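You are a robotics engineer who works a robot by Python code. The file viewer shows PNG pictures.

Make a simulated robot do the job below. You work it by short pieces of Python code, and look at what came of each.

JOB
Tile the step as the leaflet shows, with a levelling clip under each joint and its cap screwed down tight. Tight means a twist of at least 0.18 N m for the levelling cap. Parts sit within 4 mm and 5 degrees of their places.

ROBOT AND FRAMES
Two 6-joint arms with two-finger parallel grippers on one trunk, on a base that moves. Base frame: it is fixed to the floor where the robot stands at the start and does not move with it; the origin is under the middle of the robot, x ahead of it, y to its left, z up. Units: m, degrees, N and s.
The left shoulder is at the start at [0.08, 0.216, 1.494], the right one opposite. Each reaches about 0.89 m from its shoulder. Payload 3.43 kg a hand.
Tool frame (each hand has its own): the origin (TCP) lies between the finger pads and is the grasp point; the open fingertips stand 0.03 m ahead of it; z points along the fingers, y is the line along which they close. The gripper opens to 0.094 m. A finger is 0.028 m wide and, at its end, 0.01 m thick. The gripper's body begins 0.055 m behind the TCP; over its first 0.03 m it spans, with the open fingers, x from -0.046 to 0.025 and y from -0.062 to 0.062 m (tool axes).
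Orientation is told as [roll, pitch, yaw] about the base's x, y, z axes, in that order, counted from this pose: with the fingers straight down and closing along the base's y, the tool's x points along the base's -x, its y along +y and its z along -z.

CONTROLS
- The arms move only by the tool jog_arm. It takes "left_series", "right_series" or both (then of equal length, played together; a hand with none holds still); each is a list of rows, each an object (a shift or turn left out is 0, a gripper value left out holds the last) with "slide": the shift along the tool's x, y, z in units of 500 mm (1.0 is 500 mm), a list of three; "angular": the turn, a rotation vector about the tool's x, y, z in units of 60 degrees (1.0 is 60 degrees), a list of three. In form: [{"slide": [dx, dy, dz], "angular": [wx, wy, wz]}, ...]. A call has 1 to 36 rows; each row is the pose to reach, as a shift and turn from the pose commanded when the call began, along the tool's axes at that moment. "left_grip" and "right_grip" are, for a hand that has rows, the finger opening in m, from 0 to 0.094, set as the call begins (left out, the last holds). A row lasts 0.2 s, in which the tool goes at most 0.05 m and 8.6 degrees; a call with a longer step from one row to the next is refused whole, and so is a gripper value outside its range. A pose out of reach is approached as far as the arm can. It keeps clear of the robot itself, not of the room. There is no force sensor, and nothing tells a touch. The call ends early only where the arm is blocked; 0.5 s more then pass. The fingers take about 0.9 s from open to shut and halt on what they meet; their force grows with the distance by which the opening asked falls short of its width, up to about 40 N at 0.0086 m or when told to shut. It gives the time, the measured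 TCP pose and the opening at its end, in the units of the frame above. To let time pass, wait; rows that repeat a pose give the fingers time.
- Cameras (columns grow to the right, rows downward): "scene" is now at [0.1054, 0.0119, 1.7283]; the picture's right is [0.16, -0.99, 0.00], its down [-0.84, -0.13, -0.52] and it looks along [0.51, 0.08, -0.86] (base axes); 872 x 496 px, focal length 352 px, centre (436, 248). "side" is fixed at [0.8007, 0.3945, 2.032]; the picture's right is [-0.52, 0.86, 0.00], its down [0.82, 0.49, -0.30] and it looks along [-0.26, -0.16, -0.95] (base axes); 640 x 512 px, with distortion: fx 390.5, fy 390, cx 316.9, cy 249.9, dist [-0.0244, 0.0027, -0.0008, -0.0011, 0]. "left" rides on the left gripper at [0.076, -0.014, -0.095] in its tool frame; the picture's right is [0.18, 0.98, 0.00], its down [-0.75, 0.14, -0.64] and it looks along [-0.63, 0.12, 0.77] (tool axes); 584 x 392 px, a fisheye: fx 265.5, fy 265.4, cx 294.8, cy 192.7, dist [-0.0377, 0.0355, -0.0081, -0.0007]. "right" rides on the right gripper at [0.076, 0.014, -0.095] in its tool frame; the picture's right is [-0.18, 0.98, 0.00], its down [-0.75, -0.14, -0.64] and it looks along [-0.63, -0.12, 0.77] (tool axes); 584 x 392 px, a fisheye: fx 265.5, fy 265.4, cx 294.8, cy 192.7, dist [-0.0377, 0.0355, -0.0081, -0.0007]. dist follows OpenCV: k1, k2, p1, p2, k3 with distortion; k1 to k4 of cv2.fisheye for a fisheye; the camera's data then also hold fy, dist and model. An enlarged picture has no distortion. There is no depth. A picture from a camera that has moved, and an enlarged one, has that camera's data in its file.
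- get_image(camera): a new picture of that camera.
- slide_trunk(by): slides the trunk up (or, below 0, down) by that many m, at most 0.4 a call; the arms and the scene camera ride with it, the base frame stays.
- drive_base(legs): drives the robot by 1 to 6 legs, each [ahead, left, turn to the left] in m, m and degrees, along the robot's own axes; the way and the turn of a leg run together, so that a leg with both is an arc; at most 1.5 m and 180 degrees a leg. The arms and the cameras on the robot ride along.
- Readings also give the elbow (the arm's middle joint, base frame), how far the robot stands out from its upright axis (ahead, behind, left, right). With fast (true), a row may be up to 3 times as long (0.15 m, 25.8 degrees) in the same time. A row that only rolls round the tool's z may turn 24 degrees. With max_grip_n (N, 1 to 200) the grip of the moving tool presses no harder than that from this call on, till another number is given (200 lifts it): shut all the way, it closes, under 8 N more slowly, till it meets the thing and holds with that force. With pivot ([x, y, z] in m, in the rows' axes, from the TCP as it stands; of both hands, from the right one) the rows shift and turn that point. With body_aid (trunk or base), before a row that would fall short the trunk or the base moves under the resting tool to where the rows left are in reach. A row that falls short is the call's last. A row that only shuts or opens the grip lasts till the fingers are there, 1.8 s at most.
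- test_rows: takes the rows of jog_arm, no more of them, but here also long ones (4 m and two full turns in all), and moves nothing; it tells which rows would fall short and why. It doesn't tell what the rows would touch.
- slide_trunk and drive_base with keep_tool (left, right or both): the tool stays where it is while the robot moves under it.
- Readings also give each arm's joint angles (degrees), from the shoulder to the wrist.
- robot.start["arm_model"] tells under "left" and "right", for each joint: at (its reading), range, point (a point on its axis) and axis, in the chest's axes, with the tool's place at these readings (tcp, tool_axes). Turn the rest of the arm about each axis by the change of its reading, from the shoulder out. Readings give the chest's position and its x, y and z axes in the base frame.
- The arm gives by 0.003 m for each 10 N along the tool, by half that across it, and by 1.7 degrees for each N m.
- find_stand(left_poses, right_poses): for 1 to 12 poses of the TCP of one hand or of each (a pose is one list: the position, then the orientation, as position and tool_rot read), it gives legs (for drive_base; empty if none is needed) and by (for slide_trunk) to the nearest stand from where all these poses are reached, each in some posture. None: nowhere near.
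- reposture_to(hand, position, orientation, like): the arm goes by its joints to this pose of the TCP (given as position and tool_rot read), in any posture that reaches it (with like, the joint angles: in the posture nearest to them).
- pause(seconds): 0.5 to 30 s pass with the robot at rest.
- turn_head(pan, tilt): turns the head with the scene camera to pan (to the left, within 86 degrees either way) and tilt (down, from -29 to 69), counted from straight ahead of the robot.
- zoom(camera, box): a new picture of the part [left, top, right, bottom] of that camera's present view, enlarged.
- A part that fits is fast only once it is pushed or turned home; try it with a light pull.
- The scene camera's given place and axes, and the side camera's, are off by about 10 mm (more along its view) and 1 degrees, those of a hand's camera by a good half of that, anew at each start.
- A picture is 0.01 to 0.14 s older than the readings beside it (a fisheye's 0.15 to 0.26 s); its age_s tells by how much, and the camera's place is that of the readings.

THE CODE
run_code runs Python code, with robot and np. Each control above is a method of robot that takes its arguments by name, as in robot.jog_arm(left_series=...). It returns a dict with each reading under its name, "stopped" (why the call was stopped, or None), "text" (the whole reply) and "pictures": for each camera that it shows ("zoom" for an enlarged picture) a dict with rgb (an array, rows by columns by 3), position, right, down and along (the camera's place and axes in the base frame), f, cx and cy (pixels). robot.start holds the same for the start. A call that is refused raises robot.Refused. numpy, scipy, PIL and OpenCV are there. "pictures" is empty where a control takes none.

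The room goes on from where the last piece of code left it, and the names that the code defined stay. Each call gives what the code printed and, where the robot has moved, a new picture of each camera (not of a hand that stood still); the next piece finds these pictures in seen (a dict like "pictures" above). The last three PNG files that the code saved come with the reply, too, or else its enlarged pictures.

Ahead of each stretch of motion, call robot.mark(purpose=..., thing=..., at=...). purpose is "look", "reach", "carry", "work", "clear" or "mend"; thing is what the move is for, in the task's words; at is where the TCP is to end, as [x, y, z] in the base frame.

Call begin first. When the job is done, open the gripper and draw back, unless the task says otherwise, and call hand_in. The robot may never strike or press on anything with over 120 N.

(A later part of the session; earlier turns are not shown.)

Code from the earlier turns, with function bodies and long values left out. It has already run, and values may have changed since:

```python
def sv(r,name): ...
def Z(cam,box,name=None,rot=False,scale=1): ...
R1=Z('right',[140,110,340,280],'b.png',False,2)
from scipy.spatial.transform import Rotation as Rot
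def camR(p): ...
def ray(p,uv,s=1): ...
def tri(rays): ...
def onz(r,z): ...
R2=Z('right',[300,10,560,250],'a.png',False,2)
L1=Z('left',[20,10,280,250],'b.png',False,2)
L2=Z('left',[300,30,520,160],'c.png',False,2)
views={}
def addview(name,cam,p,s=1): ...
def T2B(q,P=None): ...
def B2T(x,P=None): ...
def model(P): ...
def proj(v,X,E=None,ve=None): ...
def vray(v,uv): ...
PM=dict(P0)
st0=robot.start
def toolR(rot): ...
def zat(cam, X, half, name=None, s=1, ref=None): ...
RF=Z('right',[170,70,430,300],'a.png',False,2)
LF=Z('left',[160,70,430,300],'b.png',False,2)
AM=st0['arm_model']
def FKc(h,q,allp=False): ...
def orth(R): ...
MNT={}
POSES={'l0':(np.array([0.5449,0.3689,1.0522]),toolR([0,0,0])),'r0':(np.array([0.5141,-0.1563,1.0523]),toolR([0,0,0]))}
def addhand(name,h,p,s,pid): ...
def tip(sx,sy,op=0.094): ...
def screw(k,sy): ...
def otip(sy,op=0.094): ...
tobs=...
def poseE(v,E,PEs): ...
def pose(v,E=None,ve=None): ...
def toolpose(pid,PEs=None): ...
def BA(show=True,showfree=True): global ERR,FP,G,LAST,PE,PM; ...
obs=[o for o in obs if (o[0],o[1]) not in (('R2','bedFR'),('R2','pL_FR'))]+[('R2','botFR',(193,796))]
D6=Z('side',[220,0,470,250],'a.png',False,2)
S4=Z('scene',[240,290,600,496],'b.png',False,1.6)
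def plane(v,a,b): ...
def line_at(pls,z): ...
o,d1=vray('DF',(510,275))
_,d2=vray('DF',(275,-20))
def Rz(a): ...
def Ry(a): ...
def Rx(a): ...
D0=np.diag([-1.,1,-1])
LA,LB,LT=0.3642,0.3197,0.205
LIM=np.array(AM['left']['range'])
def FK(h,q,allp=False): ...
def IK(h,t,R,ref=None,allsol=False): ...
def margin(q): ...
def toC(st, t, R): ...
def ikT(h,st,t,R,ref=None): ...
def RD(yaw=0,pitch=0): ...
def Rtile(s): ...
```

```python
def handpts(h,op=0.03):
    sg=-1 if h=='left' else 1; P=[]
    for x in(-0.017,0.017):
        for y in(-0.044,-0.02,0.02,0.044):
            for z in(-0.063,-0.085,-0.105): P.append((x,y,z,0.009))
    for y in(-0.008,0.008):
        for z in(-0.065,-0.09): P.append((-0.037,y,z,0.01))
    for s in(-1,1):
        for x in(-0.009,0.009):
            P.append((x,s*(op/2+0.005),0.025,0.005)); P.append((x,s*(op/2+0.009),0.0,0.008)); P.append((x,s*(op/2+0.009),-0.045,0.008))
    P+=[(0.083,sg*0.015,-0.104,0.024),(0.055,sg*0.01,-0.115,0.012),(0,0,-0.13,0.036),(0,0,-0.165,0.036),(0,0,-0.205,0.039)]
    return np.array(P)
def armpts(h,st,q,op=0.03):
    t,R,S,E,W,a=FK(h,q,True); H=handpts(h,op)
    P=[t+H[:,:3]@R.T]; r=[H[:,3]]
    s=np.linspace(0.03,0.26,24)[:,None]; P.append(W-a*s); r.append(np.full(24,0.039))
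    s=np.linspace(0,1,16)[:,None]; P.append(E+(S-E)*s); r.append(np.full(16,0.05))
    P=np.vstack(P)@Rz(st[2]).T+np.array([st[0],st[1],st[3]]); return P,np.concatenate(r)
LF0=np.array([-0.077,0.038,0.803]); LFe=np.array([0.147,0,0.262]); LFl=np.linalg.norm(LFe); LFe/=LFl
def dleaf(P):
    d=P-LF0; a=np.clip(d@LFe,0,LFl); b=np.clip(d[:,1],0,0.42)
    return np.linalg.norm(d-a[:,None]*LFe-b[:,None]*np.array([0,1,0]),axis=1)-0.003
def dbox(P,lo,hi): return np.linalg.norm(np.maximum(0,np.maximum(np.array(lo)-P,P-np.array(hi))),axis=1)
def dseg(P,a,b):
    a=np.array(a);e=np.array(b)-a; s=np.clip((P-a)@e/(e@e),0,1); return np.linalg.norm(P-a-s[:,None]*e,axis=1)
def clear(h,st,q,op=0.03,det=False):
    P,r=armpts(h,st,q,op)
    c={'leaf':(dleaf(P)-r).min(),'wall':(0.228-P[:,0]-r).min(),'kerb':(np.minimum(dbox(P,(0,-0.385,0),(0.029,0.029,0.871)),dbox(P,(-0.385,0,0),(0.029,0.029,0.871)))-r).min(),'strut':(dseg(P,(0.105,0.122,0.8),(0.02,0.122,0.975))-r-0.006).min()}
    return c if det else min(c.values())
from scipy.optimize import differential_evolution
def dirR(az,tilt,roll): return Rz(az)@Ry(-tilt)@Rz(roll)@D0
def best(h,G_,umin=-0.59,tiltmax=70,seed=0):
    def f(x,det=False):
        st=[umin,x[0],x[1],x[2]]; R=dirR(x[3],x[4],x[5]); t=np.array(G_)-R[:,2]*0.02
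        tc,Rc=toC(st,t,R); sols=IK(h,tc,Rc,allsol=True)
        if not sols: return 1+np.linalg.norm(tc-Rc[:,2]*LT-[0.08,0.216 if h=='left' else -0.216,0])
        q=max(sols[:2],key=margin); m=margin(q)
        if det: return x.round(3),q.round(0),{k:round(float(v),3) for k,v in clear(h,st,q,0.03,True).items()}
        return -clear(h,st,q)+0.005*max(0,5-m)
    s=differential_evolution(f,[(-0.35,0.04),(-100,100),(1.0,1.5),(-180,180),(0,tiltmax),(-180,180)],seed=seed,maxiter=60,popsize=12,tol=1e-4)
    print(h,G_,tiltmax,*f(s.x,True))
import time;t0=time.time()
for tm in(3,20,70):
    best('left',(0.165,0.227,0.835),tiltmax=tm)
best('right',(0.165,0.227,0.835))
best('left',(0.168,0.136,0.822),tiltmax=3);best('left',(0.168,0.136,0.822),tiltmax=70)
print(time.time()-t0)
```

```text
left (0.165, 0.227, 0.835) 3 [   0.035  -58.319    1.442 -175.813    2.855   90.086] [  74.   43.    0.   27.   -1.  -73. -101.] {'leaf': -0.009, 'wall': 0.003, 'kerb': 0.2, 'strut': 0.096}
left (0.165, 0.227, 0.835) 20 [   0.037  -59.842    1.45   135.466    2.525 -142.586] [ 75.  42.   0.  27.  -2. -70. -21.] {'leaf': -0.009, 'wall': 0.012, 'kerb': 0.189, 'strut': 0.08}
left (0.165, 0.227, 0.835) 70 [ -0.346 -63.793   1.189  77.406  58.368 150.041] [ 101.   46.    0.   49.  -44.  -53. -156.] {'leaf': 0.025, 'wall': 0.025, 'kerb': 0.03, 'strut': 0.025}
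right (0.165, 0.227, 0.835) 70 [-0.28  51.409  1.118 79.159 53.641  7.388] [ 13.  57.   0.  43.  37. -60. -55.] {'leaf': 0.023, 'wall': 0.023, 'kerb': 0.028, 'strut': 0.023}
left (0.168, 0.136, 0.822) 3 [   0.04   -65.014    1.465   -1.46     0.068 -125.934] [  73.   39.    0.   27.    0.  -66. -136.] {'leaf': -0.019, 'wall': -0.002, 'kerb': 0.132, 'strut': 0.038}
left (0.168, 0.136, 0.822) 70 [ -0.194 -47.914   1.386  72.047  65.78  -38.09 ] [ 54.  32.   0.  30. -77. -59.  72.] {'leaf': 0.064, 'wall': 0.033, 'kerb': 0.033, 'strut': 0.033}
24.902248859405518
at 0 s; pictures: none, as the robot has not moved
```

```python
from scipy.spatial.transform import Slerp
CMD={'left':(POSES['l0'][0].copy(),POSES['l0'][1].copy()),'right':(POSES['r0'][0].copy(),POSES['r0'][1].copy())}
RD_=dict(st0); LOG=[]
def RT(R): return Rz(PM['yaw'])@R
def PB(t,R): return (T2B(t),RT(R))
def PT(p): return (B2T(p[0]),Rz(-PM['yaw'])@p[1])
def chest(r=None):
    r=r or RD_; return np.array(r['chest position']),orth(np.array(r['chest axes']).T)
def stand(r=None):
    c,C=chest(r); q=B2T(c); return [q[0],q[1],np.degrees(np.arctan2(C[1,0],C[0,0]))-PM['yaw'],q[2]]
def ang(A,B): return np.degrees(Rot.from_matrix(A.T@B).magnitude())
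def mkpath(ps,vs=0.04,ws=7.5,blend=0.5,ease=True,n=None):
    # ps: poses; vs, ws: step per row, scalar or one per leg
    k=len(ps)-1; vs=np.broadcast_to(vs,k); ws=np.broadcast_to(ws,k)
    dur=np.array([max(np.linalg.norm(ps[i+1][0]-ps[i][0])/vs[i],ang(ps[i][1],ps[i+1][1])/ws[i],1e-3) for i in range(k)])
    T=np.concatenate([[0],np.cumsum(dur)]); X=np.array([p[0] for p in ps]); sl=Slerp(T,Rot.from_matrix([p[1] for p in ps]))
    e=1.5 if ease else 0.0
    N=n or max(1,int(np.ceil(T[-1]+e))); 
    tt=np.linspace(0,N,N*20+1); v=np.ones_like(tt) if not ease else np.minimum(1,np.minimum(tt+0.01,N-tt+0.01)/e); s=np.concatenate([[0],np.cumsum((v[1:]+v[:-1])/2)]); s=s/s[-1]*T[-1]
    out=[]
    for i in range(1,N+1):
        c=s[i*20]; w=min(blend,c,T[-1]-c); ss=np.clip(c+np.linspace(-w,w,7),0,T[-1])
        out.append((np.array([np.interp(ss,T,X[:,j]).mean() for j in range(3)]),sl(ss).mean().as_matrix()))
    return out
def rows(h,path,c0=None):
    t0,R0=c0 or CMD[h]
    return [{'slide':[float(x) for x in R0.T@(t-t0)/0.5],'angular':[float(x) for x in np.degrees(Rot.from_matrix(R0.T@R).as_rotvec())/60]} for t,R in path]
def chk(h,path,st=None,q0=None,verbose=False,op=0.03):
    st=st or stand(); q=np.array(RD_[h+'_joint angles']) if q0 is None else q0; worst=99; cl={}; dq=0
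    for p in path:
        qn=ikT(h,st,*PT(p),ref=q)
        if qn is None: print('UNREACHABLE',PT(p)[0]); return None
        dq=max(dq,np.abs(qn-q).max()); q=qn; worst=min(worst,margin(q))
        for k,v in clear(h,st,q,op,True).items(): cl[k]=min(cl.get(k,9),round(float(v),3))
        if verbose: print(PT(p)[0].round(3),q.round(0))
    print(h,'rows',len(path),'margin',round(worst,1),'max dq',round(dq),cl,'end q',q.round(0)); return q
def report(r,hs=('left','right')):
    global RD_
    RD_=r; c,C=chest(r)
    if r.get('stopped'): print('STOPPED',r['stopped'])
    for h in hs:
        t,R=CMD[h]; m=np.array(r[h+'_position']); Rm=toolR(r[h+'_tool_rot']); f=FK(h,r[h+'_joint angles']); ft=c+C@f[0]; Y=Rz(-PM['yaw'])
        print(h,'cmdT',B2T(t).round(4),'read-cmd',(Y@(m-t)*1000).round(1),'rot',(Y@np.degrees(Rot.from_matrix(Rm@R.T).as_rotvec())).round(2),'fk-cmd',(Y@(ft-t)*1000).round(1),(Y@np.degrees(Rot.from_matrix(C@f[1]@R.T).as_rotvec())).round(2),'open',r[h+'_opening'],'q',r[h+'_joint angles'])
    print('t',r['time_s'],'stand',np.round(stand(r),4)); LOG.append((dict(CMD),{k:v for k,v in r.items() if k!='pictures'}))
def play(left=None,right=None,lg=None,rg=None,quiet=False,**kw):
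    P={h:list(p) for h,p in(('left',left),('right',right)) if p}
    n=max(len(p) for p in P.values())
    for h in P: P[h]+=[P[h][-1]]*(n-len(P[h]))
    i=0
    while i<n:
        j=min(n,i+36); a=dict(kw)
        for h in P: a[h+'_series']=rows(h,P[h][i:j])
        if i==0:
            if lg is not None: a['left_grip']=lg
            if rg is not None: a['right_grip']=rg
        r=robot.jog_arm(**a)
        for h in P: CMD[h]=P[h][j-1]
        i=j
        if r.get('stopped'): print(r['text']); break
    if quiet and not r.get('stopped'):
        global RD_; RD_=r
    else: report(r,list(P))
    return r
def mark(pu,thing,p): robot.mark(purpose=pu,thing=thing,at=[round(float(x),4) for x in (p[0] if isinstance(p,tuple) else p)])
tgt=PB((-0.255,-0.514,1.165),RD())
path=mkpath([CMD['right'],PB((-0.33,-0.44,1.10),RD(-8,4)),tgt])
chk('right',path,verbose=True)
print(robot.test_rows(right_series=rows('right',path))['text'])
```

```text
[-0.4   -0.398  1.058] [  -7.   17.    0.   98.   -0. -115.    6.]
[-0.375 -0.412  1.073] [  -6.   21.    0.   95.    0. -114.    2.]
[-0.349 -0.429  1.089] [  -5.   26.    0.   90.    0. -113.   -2.]
[-0.324 -0.446  1.105] [  -3.   31.    0.   85.    0. -113.   -6.]
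[-0.303 -0.467  1.124] [  -2.   37.    0.   79.    0. -113.  -10.]
[-0.282 -0.488  1.142] [  -0.   43.    0.   71.    0. -112.  -13.]
[-0.262 -0.507  1.159] [   1.   49.    0.   62.    0. -111.  -17.]
[-0.255 -0.514  1.165] [   1.   51.    0.   59.   -0. -110.  -18.]
right rows 8 margin 0.1 max dq 9 {'leaf': 0.558, 'wall': 0.436, 'kerb': 0.37, 'strut': 0.623} end q [   1.   51.    0.   59.   -0. -110.  -18.]
every row is in reach
at 0 s; pictures: scene, side
```

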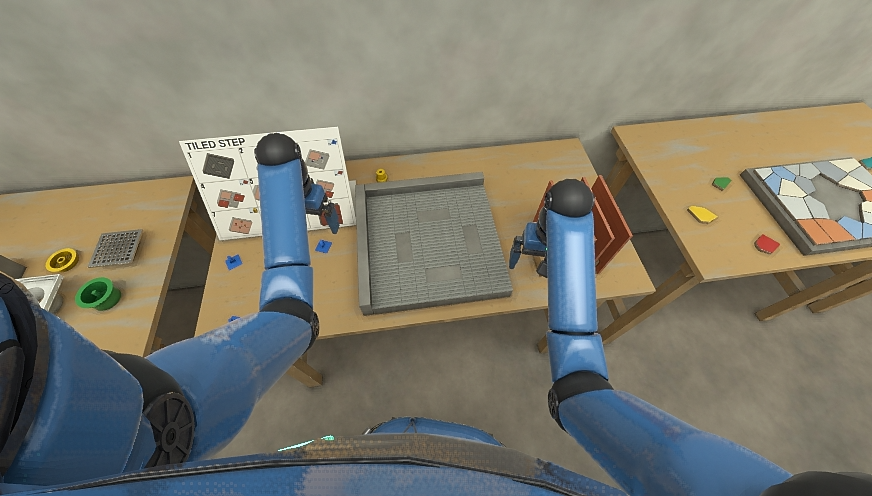

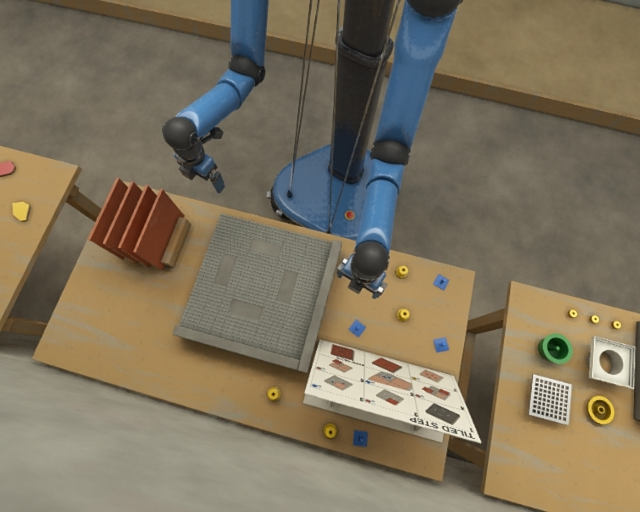

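```python
tgt=PB((-0.255,-0.514,1.185),RD())
path=mkpath([CMD['right'],PB((-0.33,-0.45,1.11),RD(-8,5)),tgt])
chk('right',path)
mark('reach','tile',PB((-0.255,-0.514,0.99),RD()))
r=play(right=path,rg=0.028)
print(r['text']); print({k:{a:b for a,b in v.items() if a!='rgb'} for k,v in r['pictures'].items()})
```

```text
right rows 8 margin -0.0 max dq 9 {'leaf': 0.56, 'wall': 0.436, 'kerb': 0.379, 'strut': 0.624} end q [   1.   52.    0.   60.   -0. -113.  -18.]
right cmdT [-0.255 -0.514  1.185] read-cmd [ 0.1 -0.5 -0. ] rot [-0.   -0.1  -0.13] fk-cmd [-0.2 -0.9  0.7] [-0.02 -0.09 -0.04] open 0.0281 q [1.2, 52.3, 0.0, 60.4, 0.0, -112.6, -17.9]
t 2.1 stand [ -0.8563  -0.0955 -16.7354   1.4944]
time_s: 2.1
left_position: [0.545, 0.3693, 1.052]
left_tool_rot: [0.0, 0.0, 0.0]
left_opening: 0.094
left_joint angles: [18.3, 23.8, 0.0, 87.3, 0.0, -111.0, -18.3]
left_elbow: [0.2533, 0.2713, 1.1784]
right_position: [0.6966, -0.2292, 1.185]
right_tool_rot: [0.0, -0.1, 16.6]
right_opening: 0.0281
right_joint angles: [1.2, 52.3, 0.0, 60.4, 0.0, -112.6, -17.9]
right_elbow: [0.3887, -0.2228, 1.3017]
right joints allow a turn about the tool's z of: [190.0, -150.0]
trunk travel left (down, up): [-0.826, 0.014]
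robot x, y, heading: [-0.006, 0.0044, -0.1]
stands out: [0.746, 0.332, 0.431, 0.304]
chest position: [0.0001, -0.0011, 1.4944]
chest axes: [[1.0, -0.0001, -0.0002], [0.0001, 1.0, 0.0001], [0.0002, -0.0001, 1.0]]
head pan, tilt: [8.9, 58.8]
{}
at 2 s; pictures: scene, right, side
```

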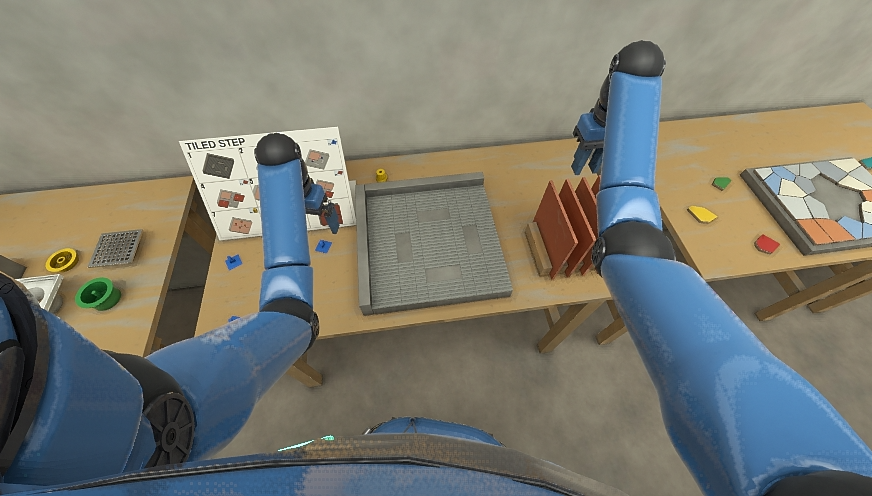

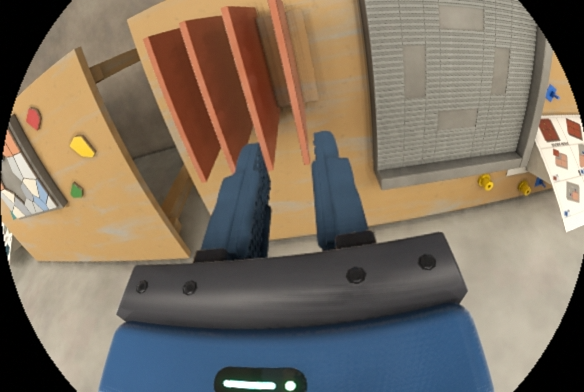

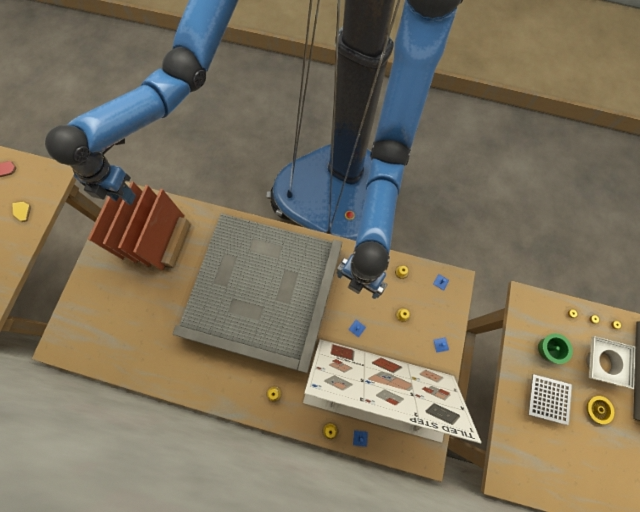

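```python
def relcam(p,t,R): return R.T@(np.array(p['position'])-t), R.T@camR(p)
for nm,p,t,rot in(('r0',R1,st0['right_position'],st0['right_tool_rot']),('r1',seen['right'],RD_['right_position'],RD_['right_tool_rot']),('l0',L1,st0['left_position'],st0['left_tool_rot'])):
    a,b=relcam(p,np.array(t),toolR(rot)); h='right' if nm[0]=='r' else 'left'; print(nm,a,np.degrees(Rot.from_matrix(MNT[h][1].T@b).as_rotvec()))
POSES['r1']=(np.array(RD_['right_position']),toolR(RD_['right_tool_rot']))
Ra=Z('right',[350,5,550,205],'a.png',False,2); addhand('Ra','right',Ra,2,'r1')
Rb=Z('right',[140,0,350,200],'b.png',False,2); addhand('Rb','right',Rb,2,'r1')
S5=Z('scene',[515,120,635,290],'c.png',False,1.6); addview('S5','scene',S5,1.6); views['S5']['pid']='s0'; print(S5['position'])
m=model(PM); m.update(FP)
for v in('Ra','Rb','S5'):
    print(v,{k:tuple(proj(v,X).round().astype(int).tolist()) for k,X in m.items() if (proj(v,X)>0).all() and (proj(v,X)<1390).all()})
```

```text
r0 [ 0.0783  0.0134 -0.0949] [ 0.0419 -0.0297 -0.1075]
r1 [ 0.0785  0.0136 -0.0964] [-0.0615  0.0343 -0.0854]
l0 [ 0.0757 -0.0136 -0.0939] [-0.0376 -0.022  -0.0294]
[0.1053 0.0117 1.7283]
Ra {'bedFR': (224, 525), 'bedFL': (1072, 285), 'corner': (640, 1020), 'botFR': (205, 542), 'botFL': (1011, 317), 'lwFL': (1260, 220), 'lwFR': (1175, 245), 'lwBL': (686, 1057), 'lwBR': (651, 1062), 'bwRB': (220, 1125), 'bwRF': (221, 1102), 'wcorner': (668, 1035), 'pB_BL': (488, 967), 'pB_BR': (365, 988), 'pB_FL': (506, 917), 'pB_FR': (375, 941), 'pF_BL': (601, 653), 'pF_BR': (428, 693), 'pF_FL': (638, 551), 'pF_FR': (448, 599), 'pL_BL': (628, 856), 'pL_BR': (564, 868), 'pL_FL': (708, 686), 'pL_FR': (631, 703), 'pR_BL': (343, 910), 'pR_BR': (287, 920), 'pR_FL': (368, 761), 'pR_FR': (302, 776), 'seam0': (331, 495), 'seam1': (417,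 470), 'seam2': (479, 453), 'seam3': (695, 392), 'seam4': (766, 372), 'seam5': (869, 343), 'c1a': (905, 764), 'c1b': (944, 777), 'c1c': (881, 835), 'c1d': (844, 823), 'c2a': (1333, 678), 'c2d': (1297, 735), 'k2': (1318, 615), 'k3': (525, 1116), 'lbase': (591, 1088), 'lfBL': (1319, 805), 'lfBR': (695, 913), 'lfTR': (942, 1262), 'rkBL': (91, 935), 'rkBLb': (87, 918), 'rkBR': (62, 942), 'rkFL': (59, 686), 'rkFLb': (57, 688), 'rkFR': (19, 697), 't1far': (67, 1071), 't1nb': (11, 660)}
Rb {'bwRB': (1253, 1113), 'bwRF': (1255, 1069), 'pR_BR': (1385, 711), 'rkBL': (1000, 740), 'rkBLb': (992, 706), 'rkBR': (942, 754), 'rkFL': (936, 249), 'rkFLb': (932, 253), 'rkFR': (858, 270), 't1far': (952, 1007), 't1nb': (842, 197), 't3far': (668, 1054), 't3near': (340, 260), 't4far': (533, 1074), 't4near': (137, 315)}
S5 {'bedFR': (408, 793), 'botFR': (394, 824), 'bwRB': (266, 243), 'bwRF': (274, 273), 'pB_BR': (106, 411), 'pB_FR': (116, 462), 'pF_BR': (159, 674), 'pF_FL': (6, 758), 'pF_FR': (172, 737), 'pR_BL': (169, 495), 'pR_BR': (235, 487), 'pR_FL': (198, 626), 'pR_FR': (267, 617), 'seam0': (313, 806), 'seam1': (240, 815), 'seam2': (189, 822), 'seam3': (19, 844), 'rkBL': (479, 481), 'rkBLb': (462, 520), 'rkBR': (516, 475), 'rkFL': (551, 694), 'rkFLb': (531, 730), 'rkFR': (592, 688), 't1far': (585, 282), 't1nb': (588, 745), 't3far': (738, 265), 't3near': (876, 553), 't4far': (814, 259), 't4near': (960, 543)}
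at 2 s; pictures: a.png, b.png, c.png
```

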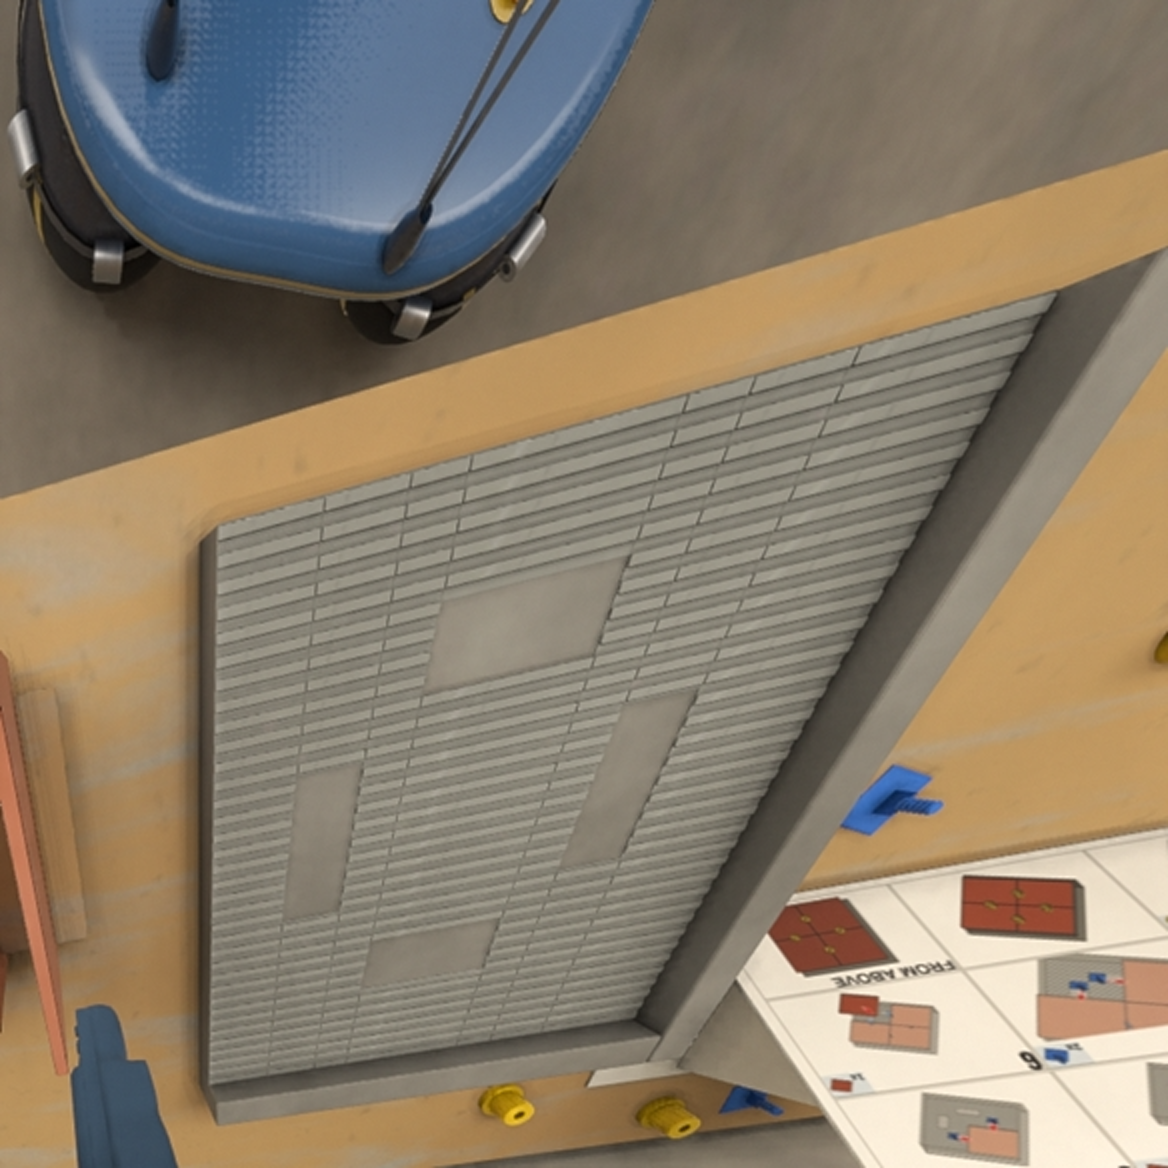

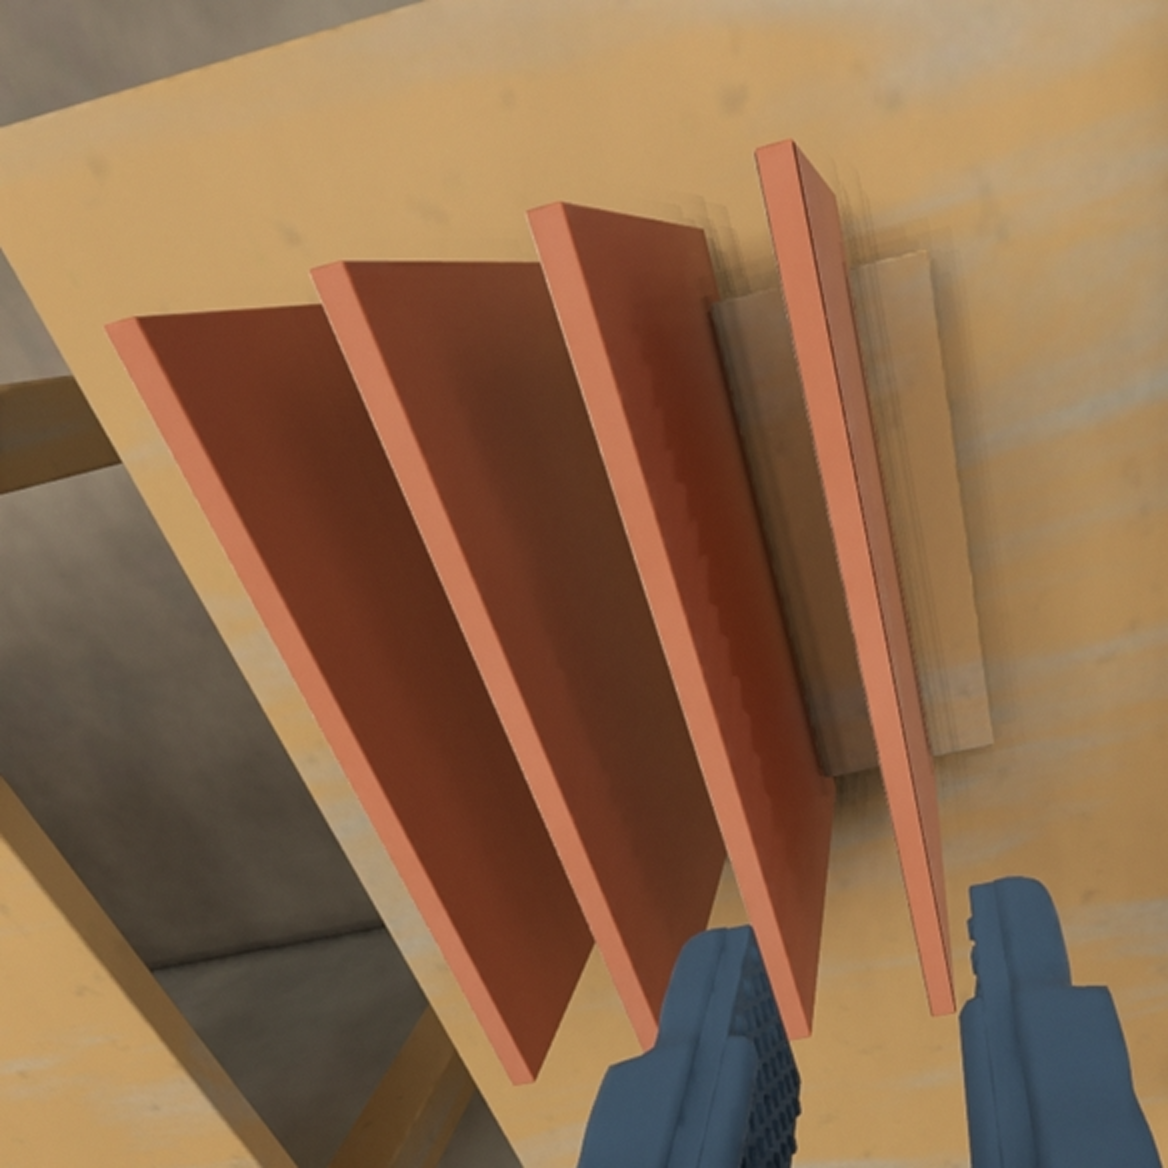

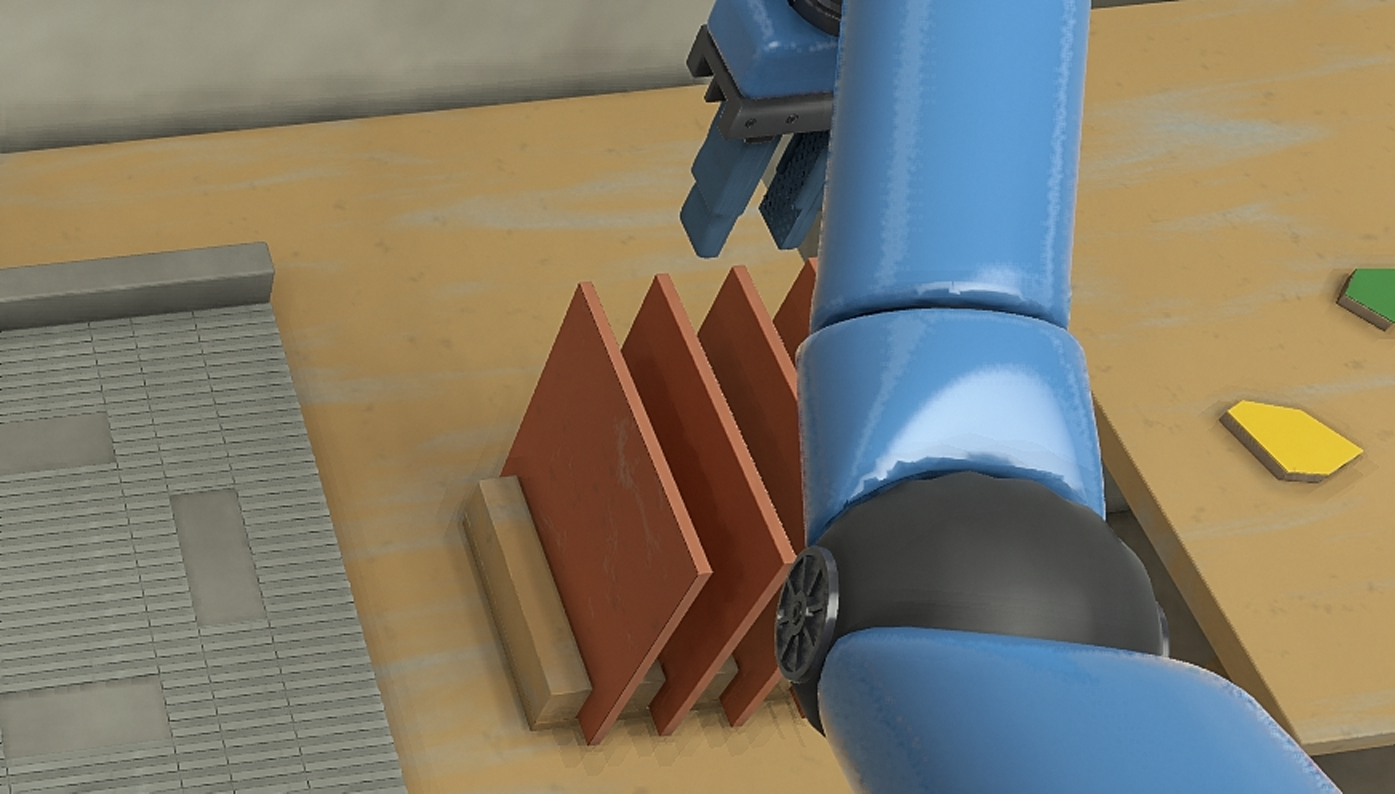

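```python
def addobs(v,d,sg=2.0):
    for k,a in d.items(): obs.append((v,k,a,sg))
addobs('Ra',{'bedFR':(218,527),'bedFL':(1058,292),'corner':(637,1019),'botFR':(200,544),'seam0':(325,497),'seam1':(412,472),'seam2':(472,455),'seam3':(686,395),'seam4':(756,376),'seam5':(859,347),
'pF_FR':(444,599),'pF_FL':(631,554),'pF_BL':(596,654),'pF_BR':(424,692),'pL_FR':(625,703),'pL_FL':(699,689),'pL_BL':(621,857),'pL_BR':(559,868),'pR_FR':(299,776),'pR_FL':(363,763),'pR_BL':(339,910),'pR_BR':(284,920),'pB_FR':(371,940),'pB_FL':(501,917),'pB_BL':(484,967),'pB_BR':(362,987),
'bwRB':(216,1124),'bwRF':(217,1102),'wcorner':(663,1034),'c1a':(893,766),'c1b':(931,777),'c1c':(869,836),'k3':(519,1113),'k4':(683,1127),'lbase':(586,1086)})
addobs('D5',{'k4':(305,459)},3)
addobs('Rb',{'t1near':(773,143),'t2near':(545,207),'t3near':(327,265),'t4near':(120,322),'t1far':(943,1016),'t2far':(800,1038),'t4far':(524,1083),'rkBL':(994,742),'rkFL':(928,250)},3)
addobs('S5',{'t1far':(585,282),'t2far':(661,274),'t3far':(739,266),'t1near':(705,573),'rkBL':(479,480),'rkFL':(551,695),'rkFR':(592,689),'rkFLb':(530,729),'t1nb':(587,745),'t1nbR':(600,743)})
addobs('D2',{'t1near':(834,215),'t2near':(704,181),'t2far':(457,737)})
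op=0.0281
tobs+=[('Rb','r1',tip(1,-1,op),(750,926),2),('Rb','r1',tip(1,1,op),(969,886),2),('Rb','r1',tip(-1,-1,op),(801,1083),6),('S5','r1',otip(1,op),(690,237),5)]
POSES['r0']=(np.array(st0['right_position']),toolR([0,0,0])); POSES['l0']=(np.array(st0['left_position']),toolR([0,0,0]))
for n,p in(('R1',R1),('R2',R2),('RF',RF)): addhand(n,'right',p,2,'r0')
for n,p in(('L1',L1),('L2',L2),('LF',LF)): addhand(n,'left',p,2,'l0')
BA()
print('tile thickness',[np.linalg.norm(onz(vray('Rb',a),1.008)-onz(vray('Rb',b),1.008)) for a,b in(((755,148),(791,139)),((527,212),(562,202)),((310,270),(344,261)))])
print(B2T(CMD['right'][0]))
```

```text
rms 0.6407193055663535 bad [(('L1', 'bwRB'), -3.5), (('RF', 'bedFR'), 3.4)]
ox=0.7925(1.3) oy=0.3375(1.0) yaw=16.7625(99.6) zb=0.8432(1.5) zt=0.7985(1.7) zw=0.8718(1.6) W=0.0285(0.5) Lu=0.3830(1.0) Lv=0.3832(1.0) v1=-0.0800(0.5) v2=-0.1232(0.5) v3=-0.1537(0.6) v4=-0.2531(0.7) v5=-0.2833(0.8) v6=-0.3268(0.9) u1=-0.0809(0.9) u2=-0.1232(0.9) u3=-0.1544(0.8) u4=-0.2540(0.9) u5=-0.2849(1.0) u6=-0.3280(1.0)
fw=0.0137 fz=0.0300 fy=0.0009 sa=0.0216 sb=0.0394 sx=0.0244 sz=-0.0640 oy=0.0086 oz=0.0284
scene [-0.3586  2.6145  3.2106] [0.1704 0.4388 0.1075]
side [ -0.3016 -12.2327  -6.3229] [-0.4688 -0.041  -0.8091]
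left [ -3.0054   3.8759 -13.6371] [-0.4694  0.0548 -0.6275]
right [ 3.0053 -1.052  -3.1499] [ 0.2505 -0.247   0.2453]
l0 [0.2 0.1 0.4] [ 0.04 -0.07  0.01]
r0 [-0.2 -1.   0.2] [-0.1   0.09 -0.03]
r1 [ 0.   0.6 -0.8] [0.29 0.02 0.02]
s0 [-0.  0. -0.] [-0.01 -0.   -0.01]
c1a [-0.1671  0.1323  0.8002]
c1b [-0.1517  0.1686  0.7997]
c1c [-0.1148  0.1528  0.8004]
c1d [-0.1308  0.1166  0.8004]
c2a [-0.1684  0.3803  0.8006]
c2b [-0.1862  0.4165  0.8005]
c2c [-0.1506  0.434   0.8004]
c2d [-0.1329  0.3976  0.8004]
c3a [-0.3439  0.3479  0.8006]
c3b [-0.3322  0.3857  0.8005]
k1 [-0.3552  0.2406  0.834 ]
k2 [-0.2188  0.2722  0.8335]
k3 [ 0.1115 -0.0517  0.8335]
k4 [0.1684 0.136  0.832 ]
lbase [0.1156 0.0387 0.8009]
lfBL [-0.0781  0.457   0.807 ]
lfBR [-0.0768  0.0379  0.8037]
lfTL [0.0701 0.4577 1.0667]
lfTR [0.0711 0.0388 1.0654]
rkBL [-0.1745 -0.4844  0.8481]
rkBLb [-0.1731 -0.4847  0.8005]
rkBR [-0.174  -0.5092  0.8494]
rkFL [-0.3336 -0.4842  0.8475]
rkFLb [-0.3326 -0.4848  0.7986]
rkFR [-0.3332 -0.5101  0.8478]
t1far [-0.155  -0.5148  1.0119]
t1nb [-0.353  -0.5122  0.8104]
t1near [-0.3544 -0.5151  1.011 ]
t2far [-0.1551 -0.5606  1.0123]
t2near [-0.3542 -0.5608  1.0117]
t3far [-0.1554 -0.6064  1.0123]
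t3near [-0.3544 -0.6075  1.0103]
t4far [-0.1551 -0.653   1.0115]
t4near [-0.3544 -0.6537  1.0101]
tile thickness [np.float64(0.007087430297641076), np.float64(0.00734294743000123), np.float64(0.007474813527489826)]
[-0.2553 -0.5145  1.185 ]
at 2 s; pictures: none, as the robot has not moved
```

```python
def resync(r,hs=('left','right')):
    for h in hs: CMD[h]=(np.array(r[h+'_position'],float),toolR(r[h+'_tool_rot']))
def trunk(by,**kw):
    c0=chest()[0]; r=robot.slide_trunk(by=by,**kw); dz=chest(r)[0][2]-c0[2]
    for h in CMD:
        if kw.get('keep_tool') not in (h,'both'): CMD[h]=(CMD[h][0]+np.array([0,0,dz]),CMD[h][1])
    report(r); return r
mark('reach','tile',PB((-0.255,-0.515,0.992),RD()))
r=trunk(-0.125)
def newpose(pid,h):
    POSES[pid]=(np.array(RD_[h+'_position'],float),toolR(RD_[h+'_tool_rot']))
def HZ(name,h,box,pid,fn=None,s=2):
    if pid not in POSES: newpose(pid,h)
    p=Z(h,box,fn,False,s); addhand(name,h,p,s,pid); return p
def pred(v):
    m=model(PM); m.update(FP); H,W=np.array(views[v]['p']['rgb'].shape[:2])*views[v]['s']; o,R=pose(views[v])
    print(v,{k:tuple(proj(v,X).round().astype(int).tolist()) for k,X in m.items() if (proj(v,X)>0).all() and proj(v,X)[0]<W and proj(v,X)[1]<H and (X-o)@R[:,2]>0})
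HZ('Rc','right',[390,10,560,200],'r2','a.png'); HZ('Rd','right',[190,40,400,250],'r2','b.png'); HZ('Lc','left',[250,40,450,240],'l1','c.png')
for v in('Rc','Rd','Lc'): pred(v)
```

```text
left cmdT [-0.228   0.1015  0.9283] read-cmd [ 1.  -1.  -1.9] rot [0. 0. 0.] fk-cmd [ 0.7  0.9 -0.4] [0.   0.01 0.  ] open 0.094 q [18.3, 23.8, 0.0, 87.1, 0.0, -110.9, -18.3]
right cmdT [-0.2553 -0.5145  1.0611] read-cmd [ 1.4 -0.  -0.4] rot [-0.2  -0.1  -0.03] fk-cmd [0.8 1.  0.3] [-0.24 -0.13 -0.01] open 0.0281 q [1.1, 52.2, 0.0, 60.5, -0.2, -112.5, -17.9]
t 4.2 stand [ -0.8555  -0.0943 -16.7625   1.3705]
Rc {'bedFR': (304, 447), 'corner': (783, 1115), 'botFR': (263, 485), 'lwBL': (846, 1165), 'wcorner': (829, 1140), 'pB_BL': (602, 1054), 'pB_BR': (441, 1078), 'pB_FL': (635, 995), 'pB_FR': (461, 1023), 'pF_BL': (835, 643), 'pF_BR': (577, 701), 'pF_FL': (922, 489), 'pF_FR': (626, 563), 'pL_BL': (811, 920), 'pL_BR': (723, 935), 'pL_FL': (975, 693), 'pL_FR': (861, 717), 'pR_BL': (423, 986), 'pR_BR': (348, 998), 'pR_FL': (480, 796), 'pR_FR': (386, 815), 'seam0': (472, 398), 'seam1': (610, 357), 'seam2': (711, 328), 'seam3': (1074, 221), 'c1c': (1125, 890), 'c1d': (1081, 874), 'lfBR': (864, 984), 'rkBL': (92, 1017), 'rkBLb': (86, 988), 'rkBR': (54, 1025), 'rkFL': (53, 690), 'rkFLb': (49, 694)}
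Rd {'bwRB': (1091, 1074), 'bwRF': (1097, 1020), 'rkBL': (739, 578), 'rkBLb': (724, 512), 'rkBR': (651, 597), 't1far': (671, 1102), 't2far': (433, 1132), 't3far': (206, 1158)}
Lc {'c1a': (417, 718), 'c1b': (575, 762), 'c1c': (499, 893), 'c1d': (353, 853), 'lfBR': (74, 1038)}
at 4 s; pictures: scene, right, left, side, a.png, b.png, c.png
```

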